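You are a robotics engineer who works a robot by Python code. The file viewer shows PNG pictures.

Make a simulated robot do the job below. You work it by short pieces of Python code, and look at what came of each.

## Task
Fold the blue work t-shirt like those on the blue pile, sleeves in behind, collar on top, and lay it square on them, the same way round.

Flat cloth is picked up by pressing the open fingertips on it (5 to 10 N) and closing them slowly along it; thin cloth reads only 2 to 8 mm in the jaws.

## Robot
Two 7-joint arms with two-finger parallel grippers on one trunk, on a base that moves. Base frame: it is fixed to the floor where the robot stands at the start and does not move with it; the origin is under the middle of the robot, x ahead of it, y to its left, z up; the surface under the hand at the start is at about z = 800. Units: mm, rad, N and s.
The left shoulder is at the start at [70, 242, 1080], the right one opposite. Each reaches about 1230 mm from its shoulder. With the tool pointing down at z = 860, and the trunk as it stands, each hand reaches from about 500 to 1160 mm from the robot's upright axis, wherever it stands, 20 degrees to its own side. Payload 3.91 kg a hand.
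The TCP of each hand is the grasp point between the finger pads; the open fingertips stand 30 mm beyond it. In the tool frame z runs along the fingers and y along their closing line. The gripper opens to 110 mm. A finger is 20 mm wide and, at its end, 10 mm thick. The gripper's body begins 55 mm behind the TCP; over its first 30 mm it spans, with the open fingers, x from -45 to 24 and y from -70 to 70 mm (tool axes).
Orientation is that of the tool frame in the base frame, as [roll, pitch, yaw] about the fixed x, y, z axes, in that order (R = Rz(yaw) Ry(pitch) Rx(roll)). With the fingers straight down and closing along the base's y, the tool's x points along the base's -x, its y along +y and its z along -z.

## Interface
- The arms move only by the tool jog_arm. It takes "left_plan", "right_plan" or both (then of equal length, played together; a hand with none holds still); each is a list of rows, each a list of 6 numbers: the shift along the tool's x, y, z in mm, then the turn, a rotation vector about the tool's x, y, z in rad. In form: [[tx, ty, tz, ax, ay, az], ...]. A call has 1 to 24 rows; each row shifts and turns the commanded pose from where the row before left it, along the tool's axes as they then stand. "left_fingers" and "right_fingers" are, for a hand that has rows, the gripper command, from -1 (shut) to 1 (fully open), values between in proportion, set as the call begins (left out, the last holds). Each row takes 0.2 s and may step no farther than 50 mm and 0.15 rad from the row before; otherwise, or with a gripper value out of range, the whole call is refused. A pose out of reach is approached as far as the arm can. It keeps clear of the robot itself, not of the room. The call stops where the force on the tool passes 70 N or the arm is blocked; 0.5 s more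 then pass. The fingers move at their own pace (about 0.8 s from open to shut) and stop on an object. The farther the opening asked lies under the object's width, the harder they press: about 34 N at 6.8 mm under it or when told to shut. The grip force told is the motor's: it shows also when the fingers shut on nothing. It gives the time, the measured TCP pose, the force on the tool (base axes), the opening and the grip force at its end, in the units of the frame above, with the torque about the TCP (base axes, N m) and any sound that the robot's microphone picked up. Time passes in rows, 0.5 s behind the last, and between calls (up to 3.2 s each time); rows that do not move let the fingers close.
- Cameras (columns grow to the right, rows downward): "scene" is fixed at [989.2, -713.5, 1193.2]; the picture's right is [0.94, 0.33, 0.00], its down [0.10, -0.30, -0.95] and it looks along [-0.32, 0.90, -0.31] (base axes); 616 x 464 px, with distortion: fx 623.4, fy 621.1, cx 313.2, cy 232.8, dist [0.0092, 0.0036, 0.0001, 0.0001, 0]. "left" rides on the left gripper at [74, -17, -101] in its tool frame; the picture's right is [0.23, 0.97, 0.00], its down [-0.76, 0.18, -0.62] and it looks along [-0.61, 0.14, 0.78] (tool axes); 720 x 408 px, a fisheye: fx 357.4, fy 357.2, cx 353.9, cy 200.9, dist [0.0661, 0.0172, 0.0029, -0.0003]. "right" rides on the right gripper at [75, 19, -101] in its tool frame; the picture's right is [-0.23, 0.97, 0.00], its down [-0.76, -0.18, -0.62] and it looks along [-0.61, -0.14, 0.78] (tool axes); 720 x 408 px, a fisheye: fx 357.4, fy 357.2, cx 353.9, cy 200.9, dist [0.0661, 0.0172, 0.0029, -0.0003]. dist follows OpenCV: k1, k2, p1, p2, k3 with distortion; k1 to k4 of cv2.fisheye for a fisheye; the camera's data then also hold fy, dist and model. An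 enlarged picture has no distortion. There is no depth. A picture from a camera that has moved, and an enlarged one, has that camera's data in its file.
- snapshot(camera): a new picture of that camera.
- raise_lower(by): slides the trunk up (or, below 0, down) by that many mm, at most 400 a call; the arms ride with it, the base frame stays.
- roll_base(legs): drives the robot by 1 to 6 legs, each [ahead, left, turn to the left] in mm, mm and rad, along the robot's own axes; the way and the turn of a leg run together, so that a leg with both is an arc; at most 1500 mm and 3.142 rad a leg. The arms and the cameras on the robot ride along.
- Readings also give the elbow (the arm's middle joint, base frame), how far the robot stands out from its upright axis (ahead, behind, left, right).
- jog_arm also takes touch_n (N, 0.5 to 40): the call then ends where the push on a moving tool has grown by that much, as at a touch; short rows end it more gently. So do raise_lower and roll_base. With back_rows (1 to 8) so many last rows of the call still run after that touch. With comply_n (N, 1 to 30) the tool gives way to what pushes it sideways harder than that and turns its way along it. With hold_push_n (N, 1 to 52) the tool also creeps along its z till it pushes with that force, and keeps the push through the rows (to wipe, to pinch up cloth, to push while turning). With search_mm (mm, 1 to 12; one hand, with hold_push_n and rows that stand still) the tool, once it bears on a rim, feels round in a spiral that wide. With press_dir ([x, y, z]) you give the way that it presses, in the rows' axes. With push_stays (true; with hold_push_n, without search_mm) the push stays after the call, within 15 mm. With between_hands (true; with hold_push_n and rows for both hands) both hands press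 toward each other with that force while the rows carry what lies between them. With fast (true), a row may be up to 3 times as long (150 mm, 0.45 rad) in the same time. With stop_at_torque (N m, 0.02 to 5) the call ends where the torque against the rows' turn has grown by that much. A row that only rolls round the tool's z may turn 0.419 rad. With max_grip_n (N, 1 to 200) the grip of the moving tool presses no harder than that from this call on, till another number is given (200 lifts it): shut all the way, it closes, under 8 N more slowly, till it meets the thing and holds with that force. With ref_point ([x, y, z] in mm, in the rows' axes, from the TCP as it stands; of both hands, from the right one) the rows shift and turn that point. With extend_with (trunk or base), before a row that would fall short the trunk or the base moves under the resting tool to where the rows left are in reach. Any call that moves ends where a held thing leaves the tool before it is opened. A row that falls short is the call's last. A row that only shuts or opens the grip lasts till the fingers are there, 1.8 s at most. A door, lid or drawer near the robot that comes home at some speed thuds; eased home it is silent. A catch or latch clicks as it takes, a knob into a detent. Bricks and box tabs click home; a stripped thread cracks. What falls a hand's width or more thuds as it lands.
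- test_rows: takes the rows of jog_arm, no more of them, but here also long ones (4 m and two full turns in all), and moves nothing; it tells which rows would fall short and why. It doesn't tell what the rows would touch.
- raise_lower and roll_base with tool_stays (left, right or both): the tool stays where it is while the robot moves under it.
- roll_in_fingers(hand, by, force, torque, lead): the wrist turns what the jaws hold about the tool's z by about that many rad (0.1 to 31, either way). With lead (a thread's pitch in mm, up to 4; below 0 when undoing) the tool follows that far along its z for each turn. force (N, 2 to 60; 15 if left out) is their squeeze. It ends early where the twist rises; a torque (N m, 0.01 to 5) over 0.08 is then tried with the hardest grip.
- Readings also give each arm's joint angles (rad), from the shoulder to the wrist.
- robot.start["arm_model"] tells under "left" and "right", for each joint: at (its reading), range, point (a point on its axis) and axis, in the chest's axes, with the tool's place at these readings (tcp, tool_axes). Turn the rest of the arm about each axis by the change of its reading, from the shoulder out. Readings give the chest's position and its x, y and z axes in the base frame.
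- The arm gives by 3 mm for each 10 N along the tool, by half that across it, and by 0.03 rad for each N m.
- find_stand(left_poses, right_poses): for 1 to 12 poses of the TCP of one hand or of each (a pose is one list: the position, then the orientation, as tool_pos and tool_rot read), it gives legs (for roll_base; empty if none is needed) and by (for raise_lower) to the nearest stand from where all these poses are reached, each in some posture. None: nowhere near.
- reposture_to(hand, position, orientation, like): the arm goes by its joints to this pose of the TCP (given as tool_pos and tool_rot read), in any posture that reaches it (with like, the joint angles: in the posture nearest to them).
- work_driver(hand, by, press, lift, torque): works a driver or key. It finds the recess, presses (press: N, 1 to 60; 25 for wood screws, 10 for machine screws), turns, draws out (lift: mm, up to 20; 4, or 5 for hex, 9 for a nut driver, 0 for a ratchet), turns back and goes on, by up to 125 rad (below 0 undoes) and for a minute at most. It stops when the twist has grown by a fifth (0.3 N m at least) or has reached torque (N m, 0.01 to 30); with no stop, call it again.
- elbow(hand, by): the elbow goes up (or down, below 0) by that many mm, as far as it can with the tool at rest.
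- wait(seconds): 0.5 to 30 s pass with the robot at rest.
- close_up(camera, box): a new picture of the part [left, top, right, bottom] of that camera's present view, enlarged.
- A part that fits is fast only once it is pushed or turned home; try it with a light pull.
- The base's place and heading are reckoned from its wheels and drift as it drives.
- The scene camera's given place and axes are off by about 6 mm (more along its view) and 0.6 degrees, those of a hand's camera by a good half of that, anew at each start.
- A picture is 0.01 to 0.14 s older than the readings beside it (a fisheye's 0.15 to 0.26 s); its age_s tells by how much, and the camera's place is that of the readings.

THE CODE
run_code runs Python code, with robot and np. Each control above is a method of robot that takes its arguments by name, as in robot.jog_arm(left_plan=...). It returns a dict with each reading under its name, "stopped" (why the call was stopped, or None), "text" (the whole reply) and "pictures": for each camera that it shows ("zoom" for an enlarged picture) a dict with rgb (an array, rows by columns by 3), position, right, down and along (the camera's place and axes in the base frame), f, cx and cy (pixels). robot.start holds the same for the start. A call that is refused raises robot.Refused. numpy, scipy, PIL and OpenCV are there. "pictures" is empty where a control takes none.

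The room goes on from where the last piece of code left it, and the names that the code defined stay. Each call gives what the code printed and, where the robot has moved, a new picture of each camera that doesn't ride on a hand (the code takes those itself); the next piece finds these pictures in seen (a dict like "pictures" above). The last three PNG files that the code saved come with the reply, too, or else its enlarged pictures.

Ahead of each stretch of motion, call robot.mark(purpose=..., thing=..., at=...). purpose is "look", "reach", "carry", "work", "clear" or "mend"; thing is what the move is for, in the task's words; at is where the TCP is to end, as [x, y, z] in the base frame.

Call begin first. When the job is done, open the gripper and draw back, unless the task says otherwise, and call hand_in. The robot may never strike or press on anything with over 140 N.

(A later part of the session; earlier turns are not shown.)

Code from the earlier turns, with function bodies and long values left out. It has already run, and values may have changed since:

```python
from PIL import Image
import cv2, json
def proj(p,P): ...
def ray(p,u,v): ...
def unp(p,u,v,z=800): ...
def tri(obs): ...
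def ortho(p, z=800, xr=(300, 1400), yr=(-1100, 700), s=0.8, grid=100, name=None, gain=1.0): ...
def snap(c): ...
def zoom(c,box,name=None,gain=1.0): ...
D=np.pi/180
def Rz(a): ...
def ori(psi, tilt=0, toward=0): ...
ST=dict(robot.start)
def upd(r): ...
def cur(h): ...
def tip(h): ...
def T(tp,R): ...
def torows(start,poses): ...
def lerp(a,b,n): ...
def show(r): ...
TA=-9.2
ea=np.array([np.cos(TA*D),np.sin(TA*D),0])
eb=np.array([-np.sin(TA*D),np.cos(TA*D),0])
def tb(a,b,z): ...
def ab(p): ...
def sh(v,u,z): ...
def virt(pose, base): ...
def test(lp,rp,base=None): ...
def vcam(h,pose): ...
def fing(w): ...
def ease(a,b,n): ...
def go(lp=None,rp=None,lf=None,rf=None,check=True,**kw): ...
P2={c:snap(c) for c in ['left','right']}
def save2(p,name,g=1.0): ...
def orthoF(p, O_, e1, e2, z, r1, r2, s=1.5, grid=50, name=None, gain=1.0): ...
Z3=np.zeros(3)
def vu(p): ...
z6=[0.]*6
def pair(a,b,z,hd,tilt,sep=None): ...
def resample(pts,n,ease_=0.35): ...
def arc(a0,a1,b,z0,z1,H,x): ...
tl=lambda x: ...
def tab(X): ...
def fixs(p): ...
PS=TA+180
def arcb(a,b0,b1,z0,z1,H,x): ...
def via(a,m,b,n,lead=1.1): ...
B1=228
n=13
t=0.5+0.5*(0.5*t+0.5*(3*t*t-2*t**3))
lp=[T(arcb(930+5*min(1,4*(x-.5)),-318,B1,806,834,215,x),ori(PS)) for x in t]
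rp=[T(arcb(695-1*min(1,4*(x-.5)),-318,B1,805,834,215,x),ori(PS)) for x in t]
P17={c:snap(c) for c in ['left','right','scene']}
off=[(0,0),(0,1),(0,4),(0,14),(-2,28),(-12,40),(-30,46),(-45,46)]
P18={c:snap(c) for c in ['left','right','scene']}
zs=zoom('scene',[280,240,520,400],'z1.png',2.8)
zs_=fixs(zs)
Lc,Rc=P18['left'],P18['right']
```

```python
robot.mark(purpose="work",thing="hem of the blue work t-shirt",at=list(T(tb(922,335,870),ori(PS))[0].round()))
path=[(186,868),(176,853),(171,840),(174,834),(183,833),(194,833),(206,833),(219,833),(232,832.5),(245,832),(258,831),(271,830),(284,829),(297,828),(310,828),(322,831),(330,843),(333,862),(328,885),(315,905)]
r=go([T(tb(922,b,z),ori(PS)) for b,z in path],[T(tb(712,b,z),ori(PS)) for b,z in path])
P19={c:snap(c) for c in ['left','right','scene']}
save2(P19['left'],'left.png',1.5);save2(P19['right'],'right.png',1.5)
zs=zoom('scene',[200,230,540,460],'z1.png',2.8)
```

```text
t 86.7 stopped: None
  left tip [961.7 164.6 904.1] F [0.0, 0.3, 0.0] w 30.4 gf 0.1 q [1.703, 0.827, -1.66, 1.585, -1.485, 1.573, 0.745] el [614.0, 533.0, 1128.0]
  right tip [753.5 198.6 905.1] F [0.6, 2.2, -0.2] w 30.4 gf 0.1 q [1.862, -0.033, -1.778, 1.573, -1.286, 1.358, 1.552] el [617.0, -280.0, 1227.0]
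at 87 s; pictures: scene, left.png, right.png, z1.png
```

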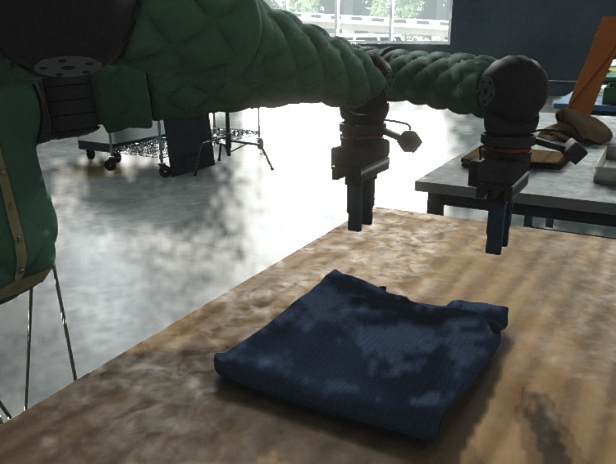

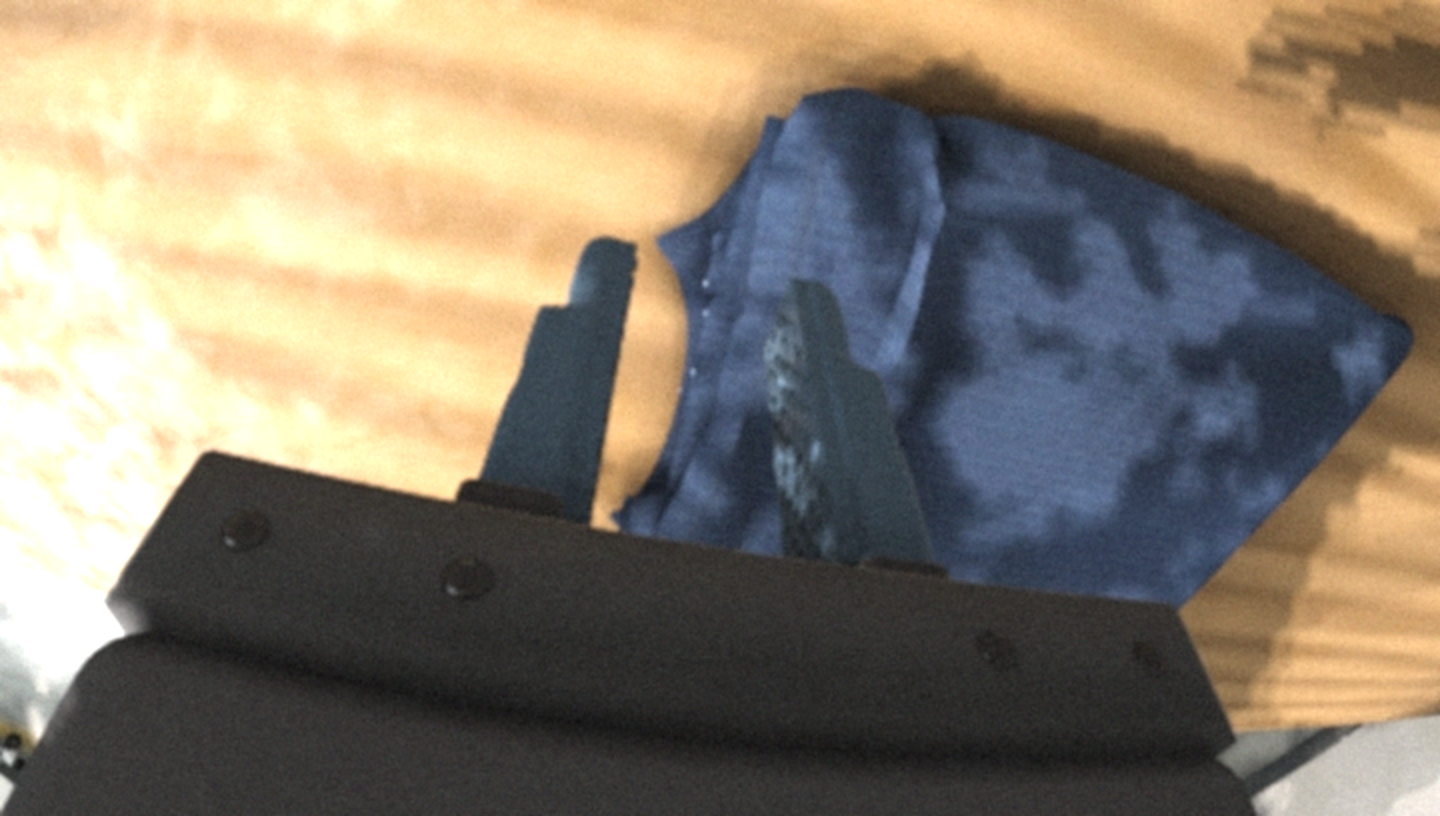

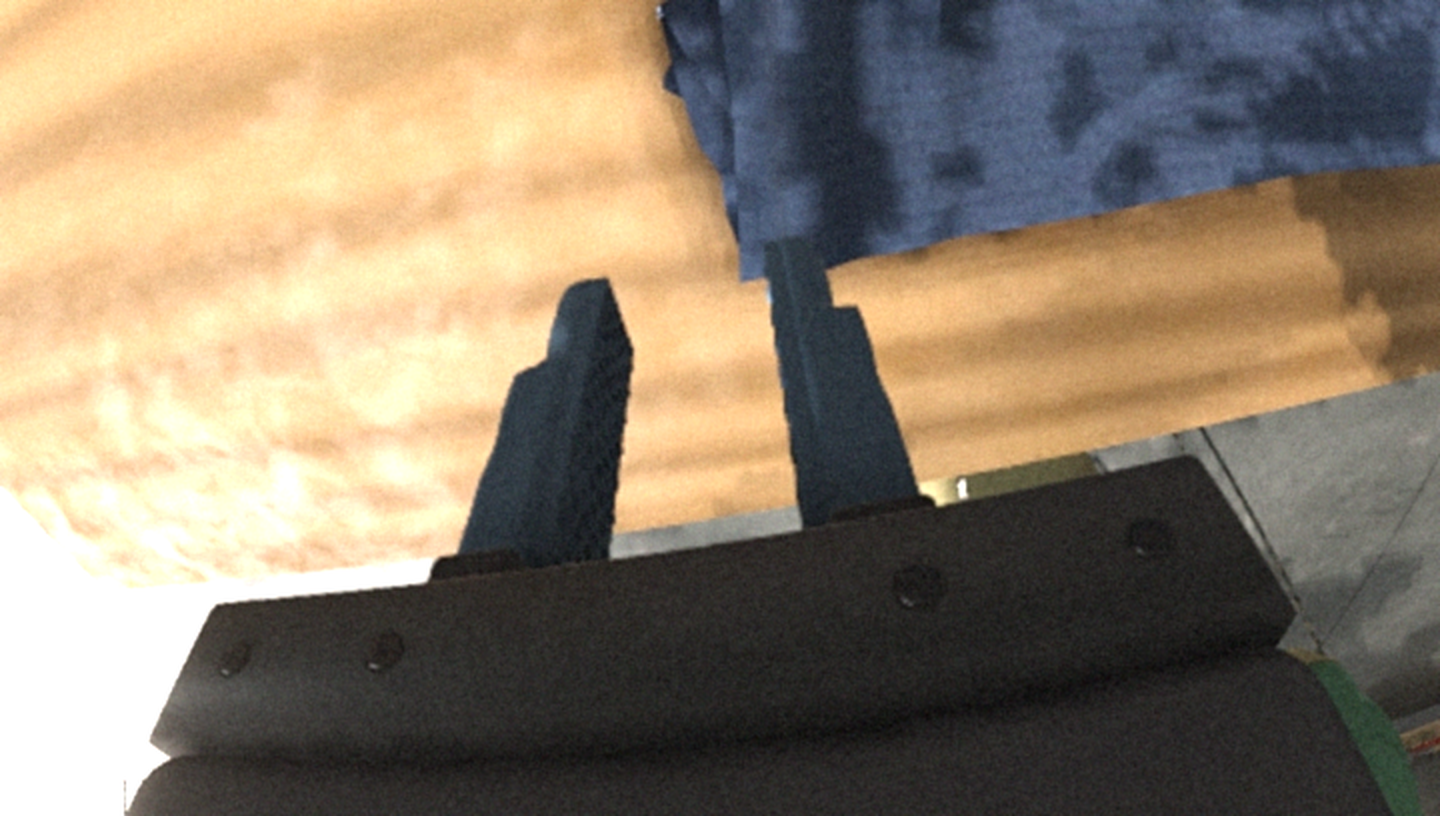

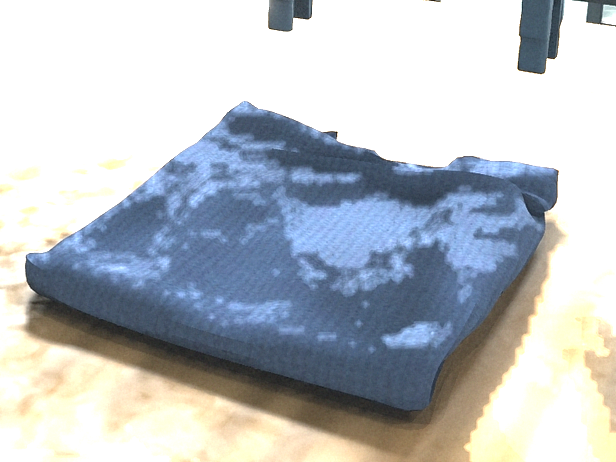

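```python
print(ST['robot x, y, heading'],ST['trunk travel left (down, up)'])
def hold(c,z,yaw,tilt,sep=215):
    # c: (a,b) of the middle between the fingertips; yaw 0 = as picked up; tilt>0: fingers point toward the hem side
    e=Rz((TA+yaw)*D)@np.array([1,0,0.]); R=ori(PS+yaw,tilt,TA+90+yaw); m=tb(c[0],c[1],z)
    return T(m+e*sep/2,R),T(m-e*sep/2,R)
seq=[hold((812,-60),880,0,50),hold((812,-5),821,0,50),hold((812,80),980,0,25),hold((812,150),1170,0,0),hold((850,-200),1220,45,-10),hold((990,-700),1210,88,-30),hold((820,-700),1020,88,-35),hold((655,-700),850,88,-45),hold((620,-700),890,88,-45)]
for db in (-250,-320,-400):
    sft=-db*eb
    print(db); test([(p[0][0]+sft,p[0][1]) for p in seq],[(p[1][0]+sft,p[1][1]) for p in seq])
for u,v in ((710,420),(765,410),(925,375),(720,520)):
    print([tab(unp(P2['right'],u/2,v/2,z)) for z in (0,400,700)])
```

```text
[65.2, 1.3, -0.153] [-525.0, 415.0]
-250
left hand would fall short: row 9 (row 9: joint 5, 6, 7 at its end (1 is at the shoulder); short by 53.0 mm and 0.017 rad; another posture of the arm reaches the last pose; with extend_with the robot looks for a place from which the rows are in reach)
-320
left hand would fall short: row 7, 8, 9 (row 7: the arm would meet the robot's body; short by 40.0 mm and 0.017 rad; another posture of the arm reaches the last pose; with extend_with the robot looks for a place from which the rows are in reach)
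-400
left hand would fall short: row 8, 9 (row 8: joint 6, 7 at its end (1 is at the shoulder); short by 37.0 mm and 0.035 rad; the last pose is in reach with the trunk moved by 100.0 mm; with extend_with the robot looks for a place from which the rows are in reach)
right hand would fall short: row 4, 5, 9 (row 4: the arm would meet the other arm; short by 79.0 mm and 0.157 rad; the last pose is in reach with the trunk moved by 150.0 mm; with extend_with the robot looks for a place from which the rows are in reach)
[array([  444.9, -2757.3,     0. ]), array([  595.6, -1844.7,   400. ]), array([  708.7, -1160.2,   700. ])]
[array([  665.3, -2760. ,     0. ]), array([  737.1, -1846.4,   400. ]), array([  791.1, -1161.2,   700. ])]
[array([ 1296.1, -2715.9,     0. ]), array([ 1142.3, -1818.1,   400. ]), array([ 1027. , -1144.7,   700. ])]
[array([  190.8, -4224.9,     0. ]), array([  432.4, -2787.2,   400. ]), array([  613.7, -1709. ,   700. ])]
at 87 s; pictures: scene
```

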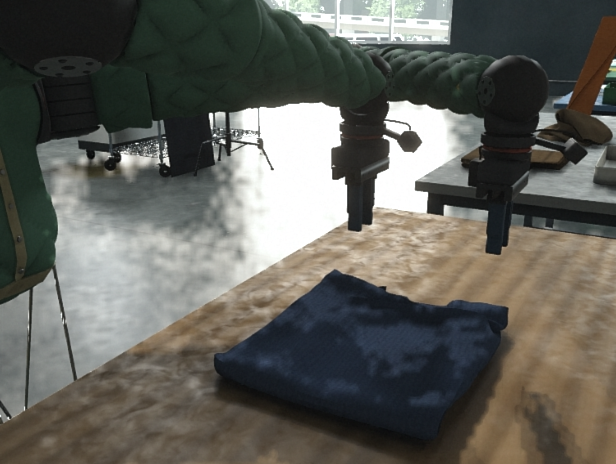

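```python
def hold(c,z,yaw,tilt,sep=215,lflip=False):
    e=Rz((TA+yaw)*D)@np.array([1,0,0.]); R=ori(PS+yaw,tilt,TA+90+yaw); m=tb(c[0],c[1],z)
    RL=ori(TA+yaw,tilt,TA+90+yaw) if lflip else R
    return T(m+e*sep/2,RL),T(m-e*sep/2,R)
def tseq(seq,db=0,pre=None):
    sft=-db*eb
    lp=[(p[0][0]+sft,p[0][1]) for p in seq]; rp=[(p[1][0]+sft,p[1][1]) for p in seq]
    if pre: lp=[(cur('left')[0],ori(TA+90))]+lp; rp=[cur('right')]+rp
    test(lp,rp)
print('b: same roll, base moves while holding')
for lat in (0,100,-100):
    print(lat); tseq([hold((812,-60),880,0,50),hold((812,-5),821,0,50),hold((812,80),980,0,25),hold((812,150),1170,0,0),hold((900,lat),1220,45,-10),hold((990,lat),1210,88,-25),hold((820,lat),1020,88,-35),hold((655,lat),850,88,-40),hold((625,lat),890,88,-35)])
print('a: left turned half round')
for db in (-250,-320):
  for sep in (215,235):
    print(db,sep); k=dict(sep=sep,lflip=True)
    tseq([hold((812,-60),880,0,50,**k),hold((812,-5),821,0,50,**k),hold((812,60),980,0,25,**k),hold((812,100),1170,0,0,**k),hold((850,-200),1220,45,-10,**k),hold((990,-700),1210,88,-30,**k),hold((820,-700),1020,88,-35,**k),hold((655,-700),850,88,-45,**k),hold((620,-700),890,88,-45,**k)],db,pre=True)
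```

```text
b: same roll, base moves while holding
0
right hand would fall short: row 9 (row 9: joint 4 at its end (1 is at the shoulder); short by 34.0 mm and 0.052 rad; the last pose is in reach with the trunk moved by 100.0 mm; with extend_with the robot looks for a place from which the rows are in reach)
100
left hand would fall short: row 8, 9 (row 8: joint 4, 7 at its end (1 is at the shoulder); short by 7.0 mm and 0.0 rad; the last pose is in reach with the trunk moved by -150.0 mm; with extend_with the robot looks for a place from which the rows are in reach)
-100
left hand would fall short: row 9 (row 9: joint 6, 7 at its end (1 is at the shoulder); short by 23.0 mm and 0.035 rad; another posture of the arm reaches the last pose; with extend_with the robot looks for a place from which the rows are in reach)
right hand would fall short: row 8, 9 (row 8: joint 4 at its end (1 is at the shoulder); short by 23.0 mm and 0.017 rad; the last pose is in reach with the trunk moved by 150.0 mm; with extend_with the robot looks for a place from which the rows are in reach)
a: left turned half round
-250 215
every row is in reach
-250 235
every row is in reach
-320 215
every row is in reach
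-320 235
every row is in reach
at 87 s; pictures: scene
```

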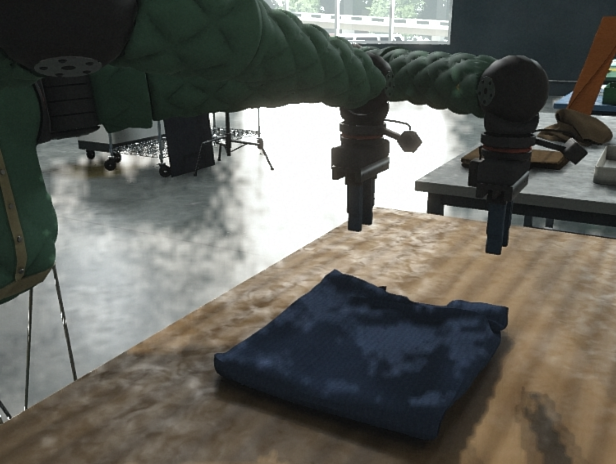

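```python
robot.mark(purpose="reach",thing="folded blue work t-shirt",at=list(hold((812,-5),821,0,50,lflip=True)[0][0].round()))
r=upd(robot.roll_base(legs=[[0,-300,0]])); show(r); print(ST['robot x, y, heading'])
P20={c:snap(c) for c in ['left','right','scene']}
save2(P20['left'],'left.png',1.5);save2(P20['right'],'right.png',1.5)
orthoF(P20['left'],Z3,ea,eb,825,(600,1050),(-250,400),s=1.8,name='a.png',gain=1.8)
```

```text
t 89.3 stopped: None
  left tip [ 916.8 -125.5  904.4] F [-0.4, 0.6, -0.2] w 30.4 gf 0.0 q [1.703, 0.826, -1.662, 1.587, -1.492, 1.574, 0.747] el [570.0, 244.0, 1129.0]
  right tip [708.7 -91.4 905.4] F [0.9, 2.0, -0.3] w 30.4 gf 0.1 q [1.862, -0.033, -1.778, 1.574, -1.286, 1.356, 1.553] el [571.0, -570.0, 1228.0]
[24.2, -290.1, -0.159]
at 89 s; pictures: scene, left.png, right.png, a.png
```

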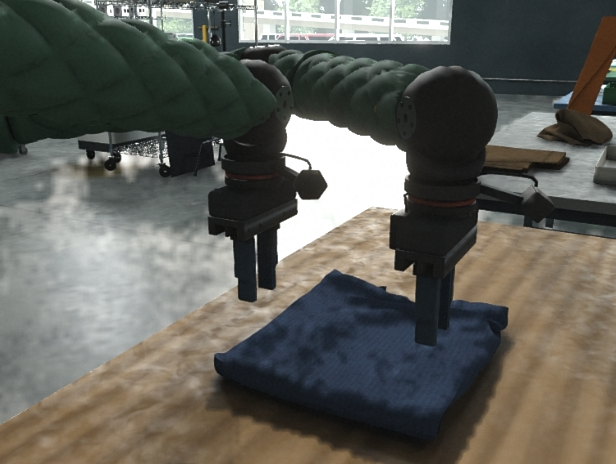

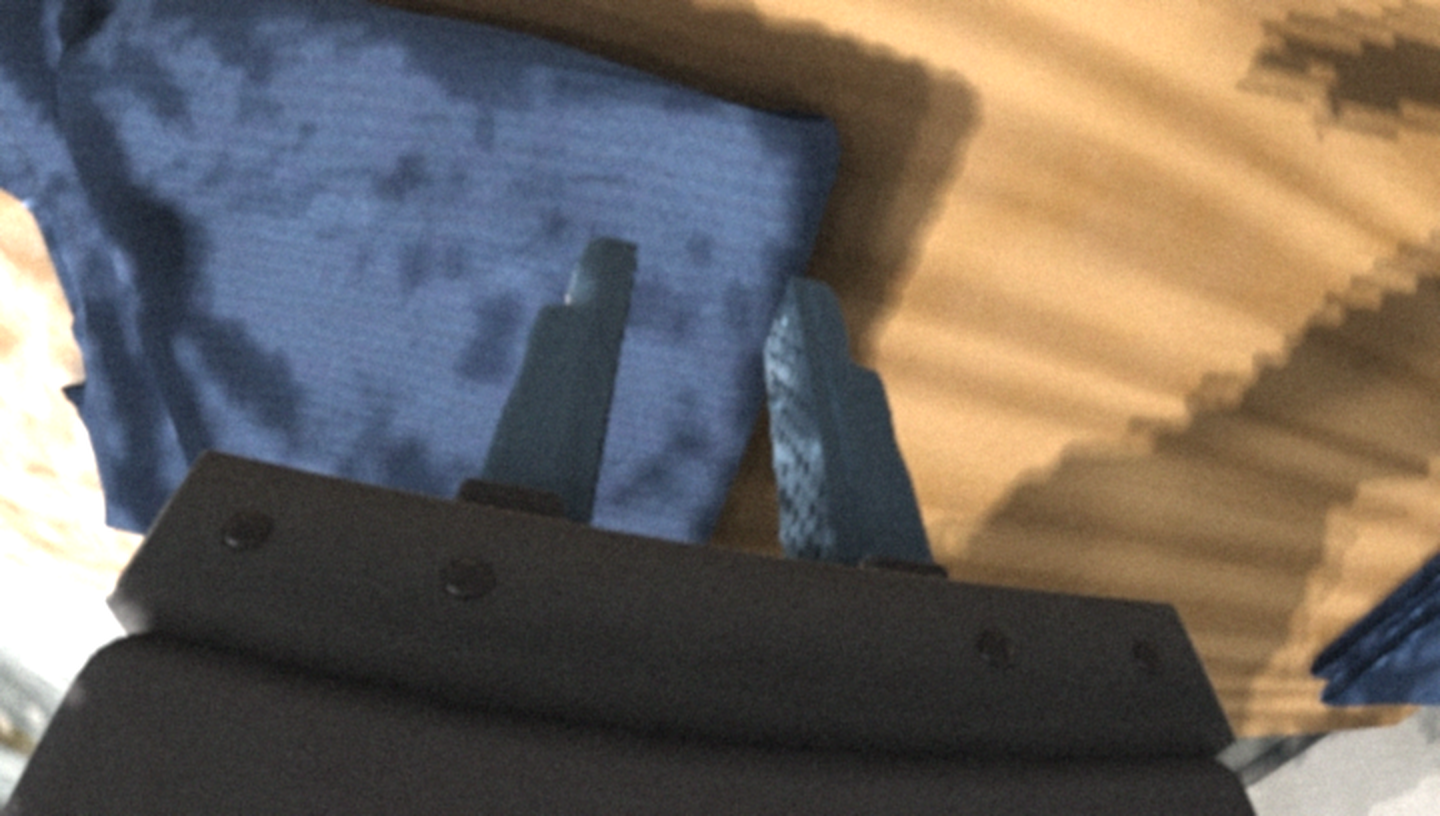

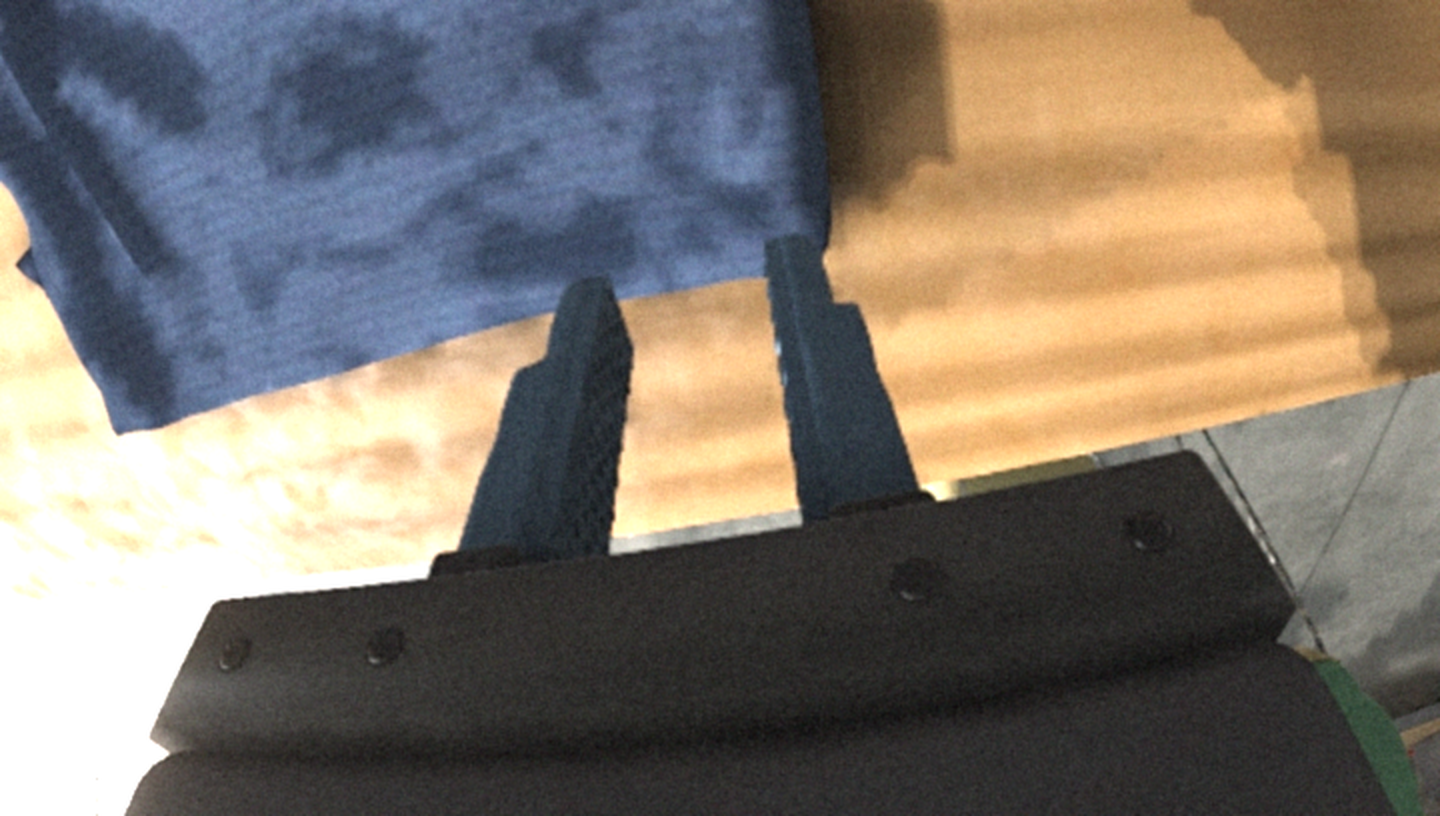

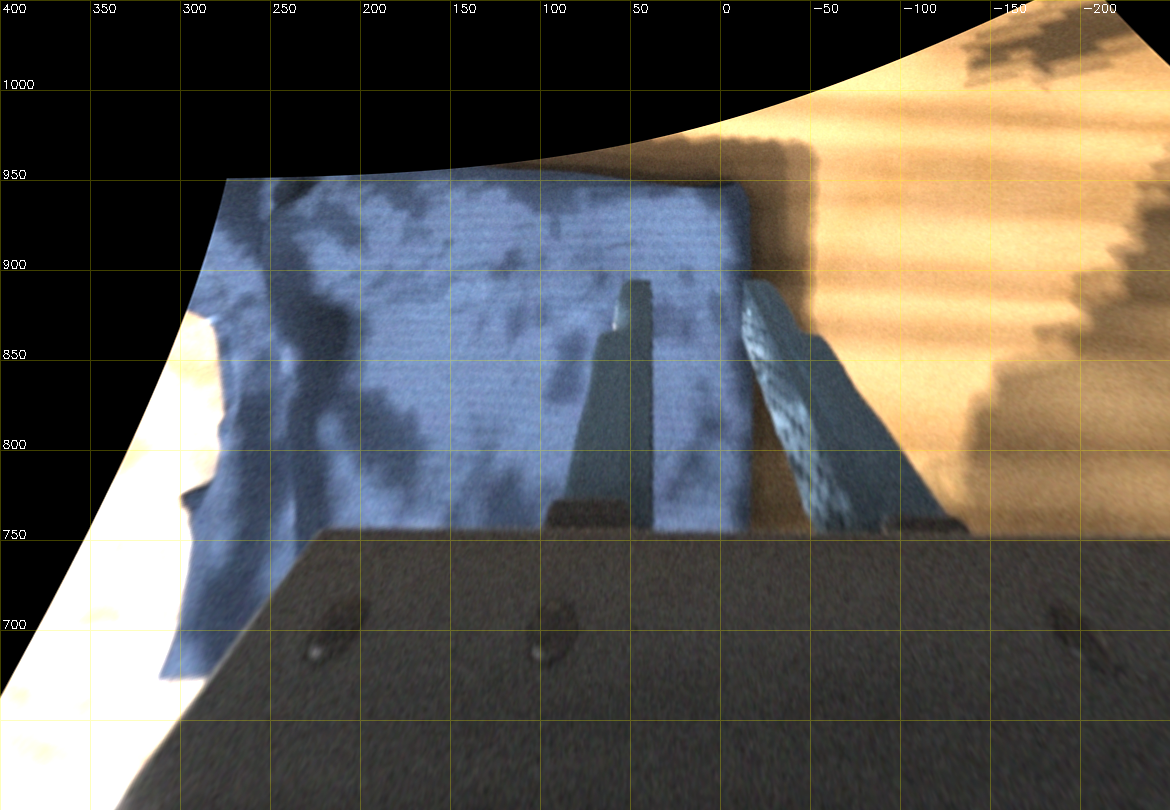

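```python
print('right cam fold',[tab(unp(P20['right'],u/2,v/2,818)) for u,v in ((808,5),(826,140),(830,225),(700,287))])
print('left cam fold',[tab(unp(P20['left'],u/2,v/2,818)) for u,v in ((839,150),(812,250),(715,535),(825,117))])
zs=zoom('scene',[200,330,470,464],'z1.png',3); zs_=fixs(zs)
im=Image.open('z1.png').resize((zs['rgb'].shape[1]*2,zs['rgb'].shape[0]*2),Image.LANCZOS); im=np.array(im)
for a in (672,945):
    for zc,r_ in ((817,16),):
        pts=np.array([tb(a,-18+r_-r_*np.cos(t),zc+r_*np.sin(t)) for t in np.linspace(-np.pi/2,np.pi/2,12)])
        for q in proj(zs_,pts)*2: cv2.circle(im,(int(q[0]),int(q[1])),2,(255,0,0),-1)
Image.fromarray(im).save('z1.png')
```

```text
right cam fold [array([756. , -18.1, 818. ]), array([713.8, -16.5, 818. ]), array([684.3, -13.4, 818. ]), array([670.8,  34.3, 818. ])]
left cam fold [array([938., -17., 818.]), array([902. , -19.1, 818. ]), array([754.3, -20.4, 818. ]), array([947.2,  -9.5, 818. ])]
at 89 s; pictures: z1.png
```

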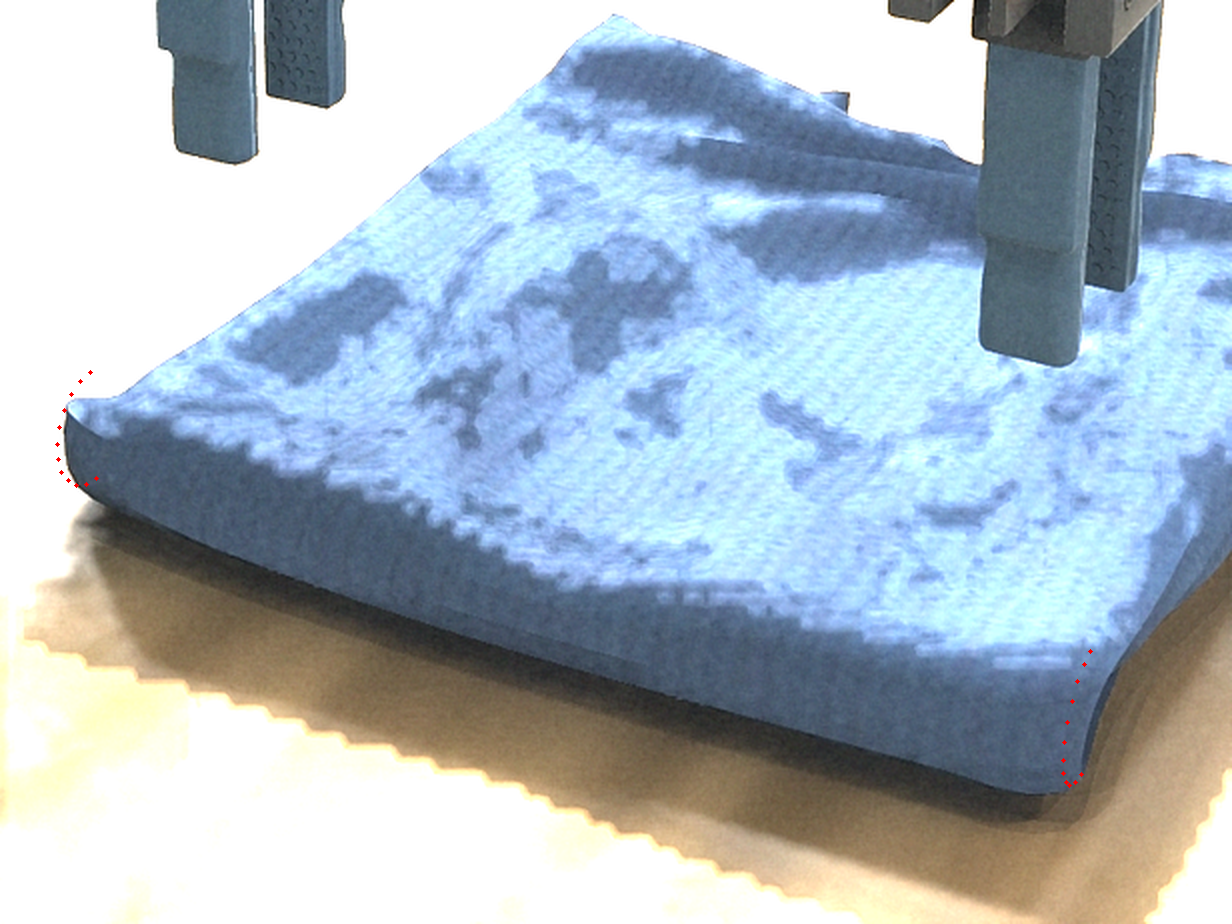

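```python
l0,r0=tab(tip('left')),tab(tip('right')); print(l0,r0)
n=24; lp=[];rp=[]
for i in range(1,n+1):
    y=i/n; x=0.4*y+0.6*(3*y*y-2*y**3)
    def bez(p0,p2):
        m=np.array([p2[0],p2[1]-15,905]); q=(1-x)**2*p0+2*x*(1-x)*m+x*x*np.array(p2); return tb(*q)
    lp.append(T(bez(l0,(919,-38,834)),ori(TA+180-180*y,45*y,TA+90)))
    rp.append(T(bez(r0,(699,-36,834)),ori(PS,45*y,TA+90)))
print(np.linalg.norm(np.array(torows(cur('left'),lp))[:,3:],axis=1).max())
r=go(lp,rp,lf=48,rf=48)
P21={c:snap(c) for c in ['left','right','scene']}
save2(P21['left'],'left.png',1.5);save2(P21['right'],'right.png',1.5)
```

```text
[925.1  22.7 904.4] [714.2  23.1 905.4]
0.13492264766896958
t 95.3 stopped: None
  left tip [ 901.4 -183.3  833.7] F [0.2, 0.2, 0.1] w 48.4 gf 0.1 q [1.827, 0.459, -2.107, 1.562, -1.745, 1.833, -2.122] el [641.0, 69.0, 1188.0]
  right tip [ 683.1 -146.1  833.3] F [0.2, 1.8, 1.1] w 47.6 gf 0.1 q [1.559, 0.368, -1.717, 1.939, -1.653, 0.651, 1.583] el [537.0, -782.0, 1068.0]
at 95 s; pictures: scene, left.png, right.png
```

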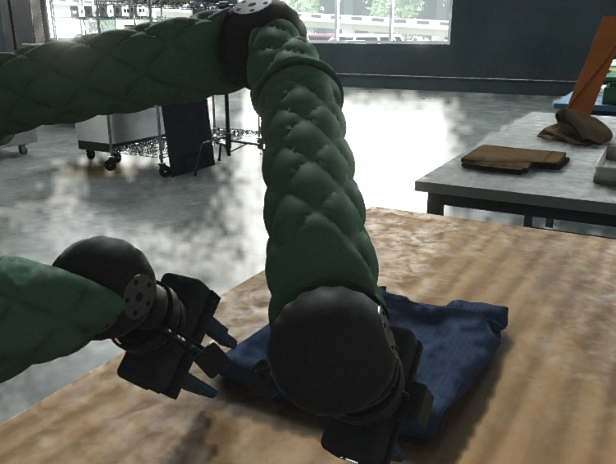

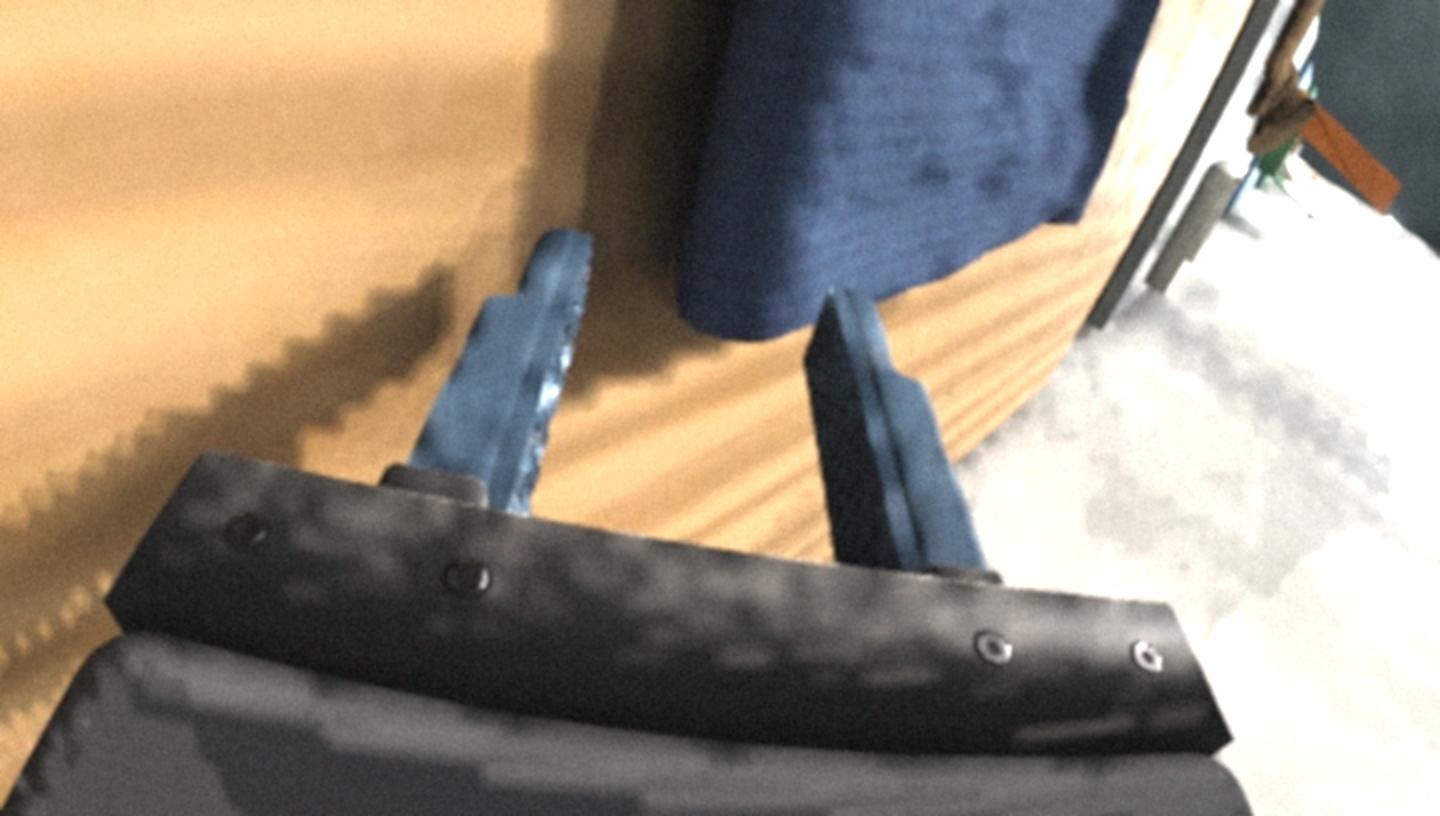

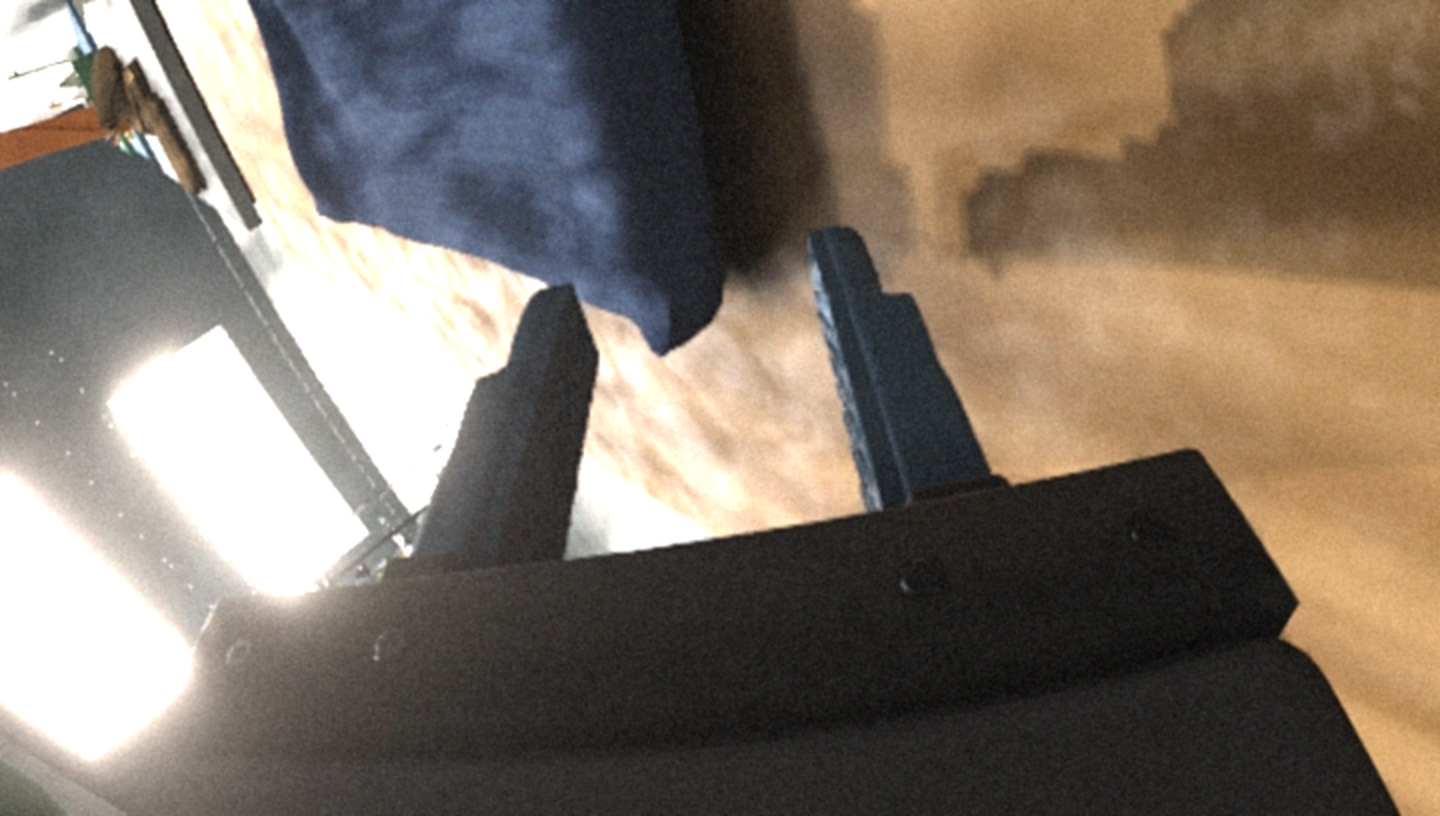

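```python
RL=ori(TA,45,TA+90); RR=ori(PS,45,TA+90)
path=[(-31,829),(-22,826.5),(-12,826),(-3,826),(4,826),(8,826)]
r=go([T(tb(919,b,z),RL) for b,z in path],[T(tb(699,b+2,z),RR) for b,z in path])
P22={c:snap(c) for c in ['left','right']}
r=upd(robot.jog_arm(left_plan=[z6]*6,right_plan=[z6]*6,left_fingers=-1,right_fingers=-1,max_grip_n=30)); show(r)
P23={c:snap(c) for c in ['left','right']}
def quad(ps,name,g=1.5):
    ims=[np.clip(p['rgb']*g,0,255).astype(np.uint8) for p in ps]
    Image.fromarray(np.vstack([np.hstack(ims[:2]),np.hstack(ims[2:])])).save(name)
quad([P22['left'],P22['right'],P23['left'],P23['right']],'q.png')
```

```text
t 97.0 stopped: None
  left tip [ 907.9 -139.4  826.3] F [0.2, -0.2, -0.1] w 48.4 gf 0.0 q [1.831, 0.518, -2.129, 1.581, -1.782, 1.806, -2.152] el [632.0, 101.0, 1187.0]
  right tip [ 691.9 -102.2  827. ] F [-0.1, 2.0, 1.1] w 47.6 gf 0.1 q [1.546, 0.286, -1.719, 1.878, -1.703, 0.646, 1.637] el [555.0, -741.0, 1063.0]
t 99.6 stopped: None
  left tip [ 907.7 -138.8  825.5] F [-0.3, 0.6, 0.1] w 6.7 gf 30.0 q [1.831, 0.52, -2.131, 1.583, -1.782, 1.805, -2.15] el [632.0, 102.0, 1186.0]
  right tip [ 691.8 -101.8  826.5] F [0.2, 1.8, 1.2] w 7.2 gf 28.7 q [1.541, 0.288, -1.716, 1.878, -1.698, 0.641, 1.63] el [554.0, -741.0, 1060.0]
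at 100 s; pictures: scene, q.png
```

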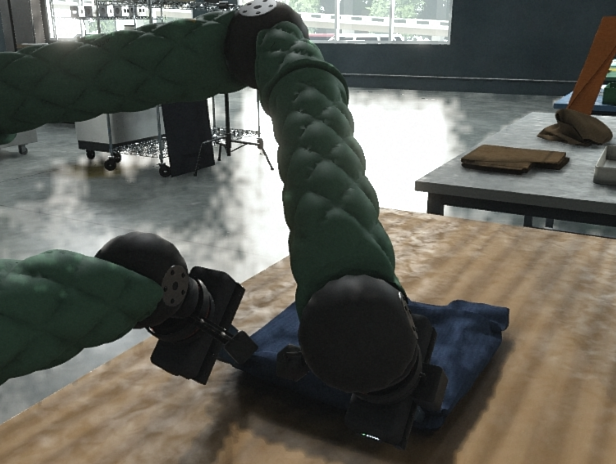

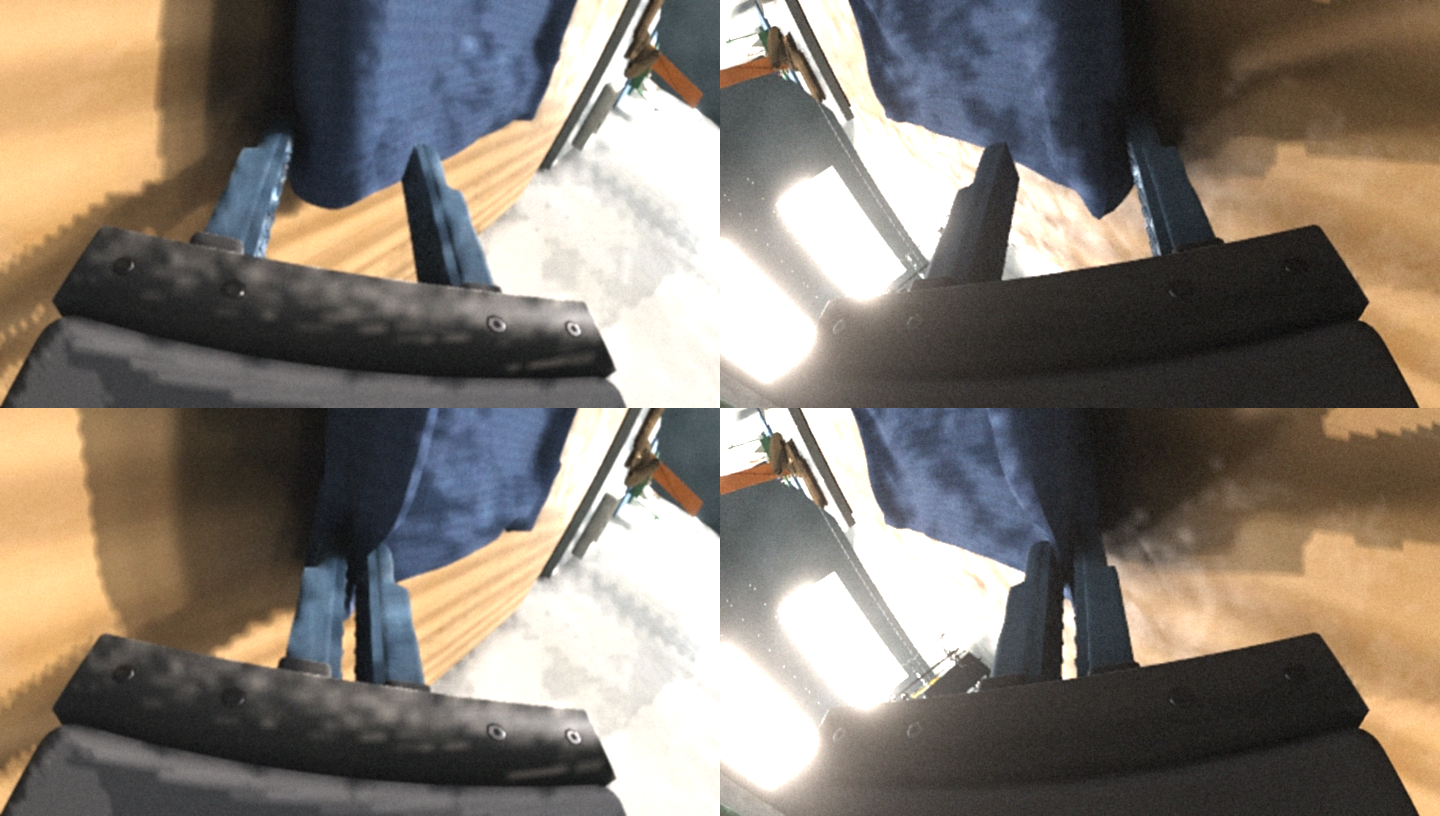

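```python
K=dict(sep=222,lflip=True)
robot.mark(purpose="carry",thing="folded blue work t-shirt",at=list(hold((655,-700),850,88,-45,**K)[0][0].round()))
way=resample([(809,9,826,45),(809,25,880,38),(809,60,980,25),(812,80,1090,10),(818,70,1180,0)],18,0.55)
ps=[hold((w[0],w[1]),w[2],0,w[3],**K) for w in way]
r=go([p[0] for p in ps],[p[1] for p in ps])
P24={c:snap(c) for c in ['left','right','scene']}
save2(P24['left'],'left.png',1.5);save2(P24['right'],'right.png',1.5);save2(P24['scene'],'scene.png',2)
```

```text
t 104.4 stopped: None
  left tip [ 928.5  -78.8 1180.3] F [-0.6, 0.0, -0.9] w 6.4 gf 28.7 q [2.075, 0.766, -1.738, 1.365, -1.264, 1.82, -2.538] el [543.0, 224.0, 1275.0]
  right tip [ 708.1  -43.1 1179.4] F [1.4, 1.8, -0.3] w 7.0 gf 29.3 q [2.086, -0.122, -1.548, 1.292, -1.079, 1.667, 1.447] el [524.0, -513.0, 1342.0]
at 105 s; pictures: scene, left.png, right.png, scene.png
```

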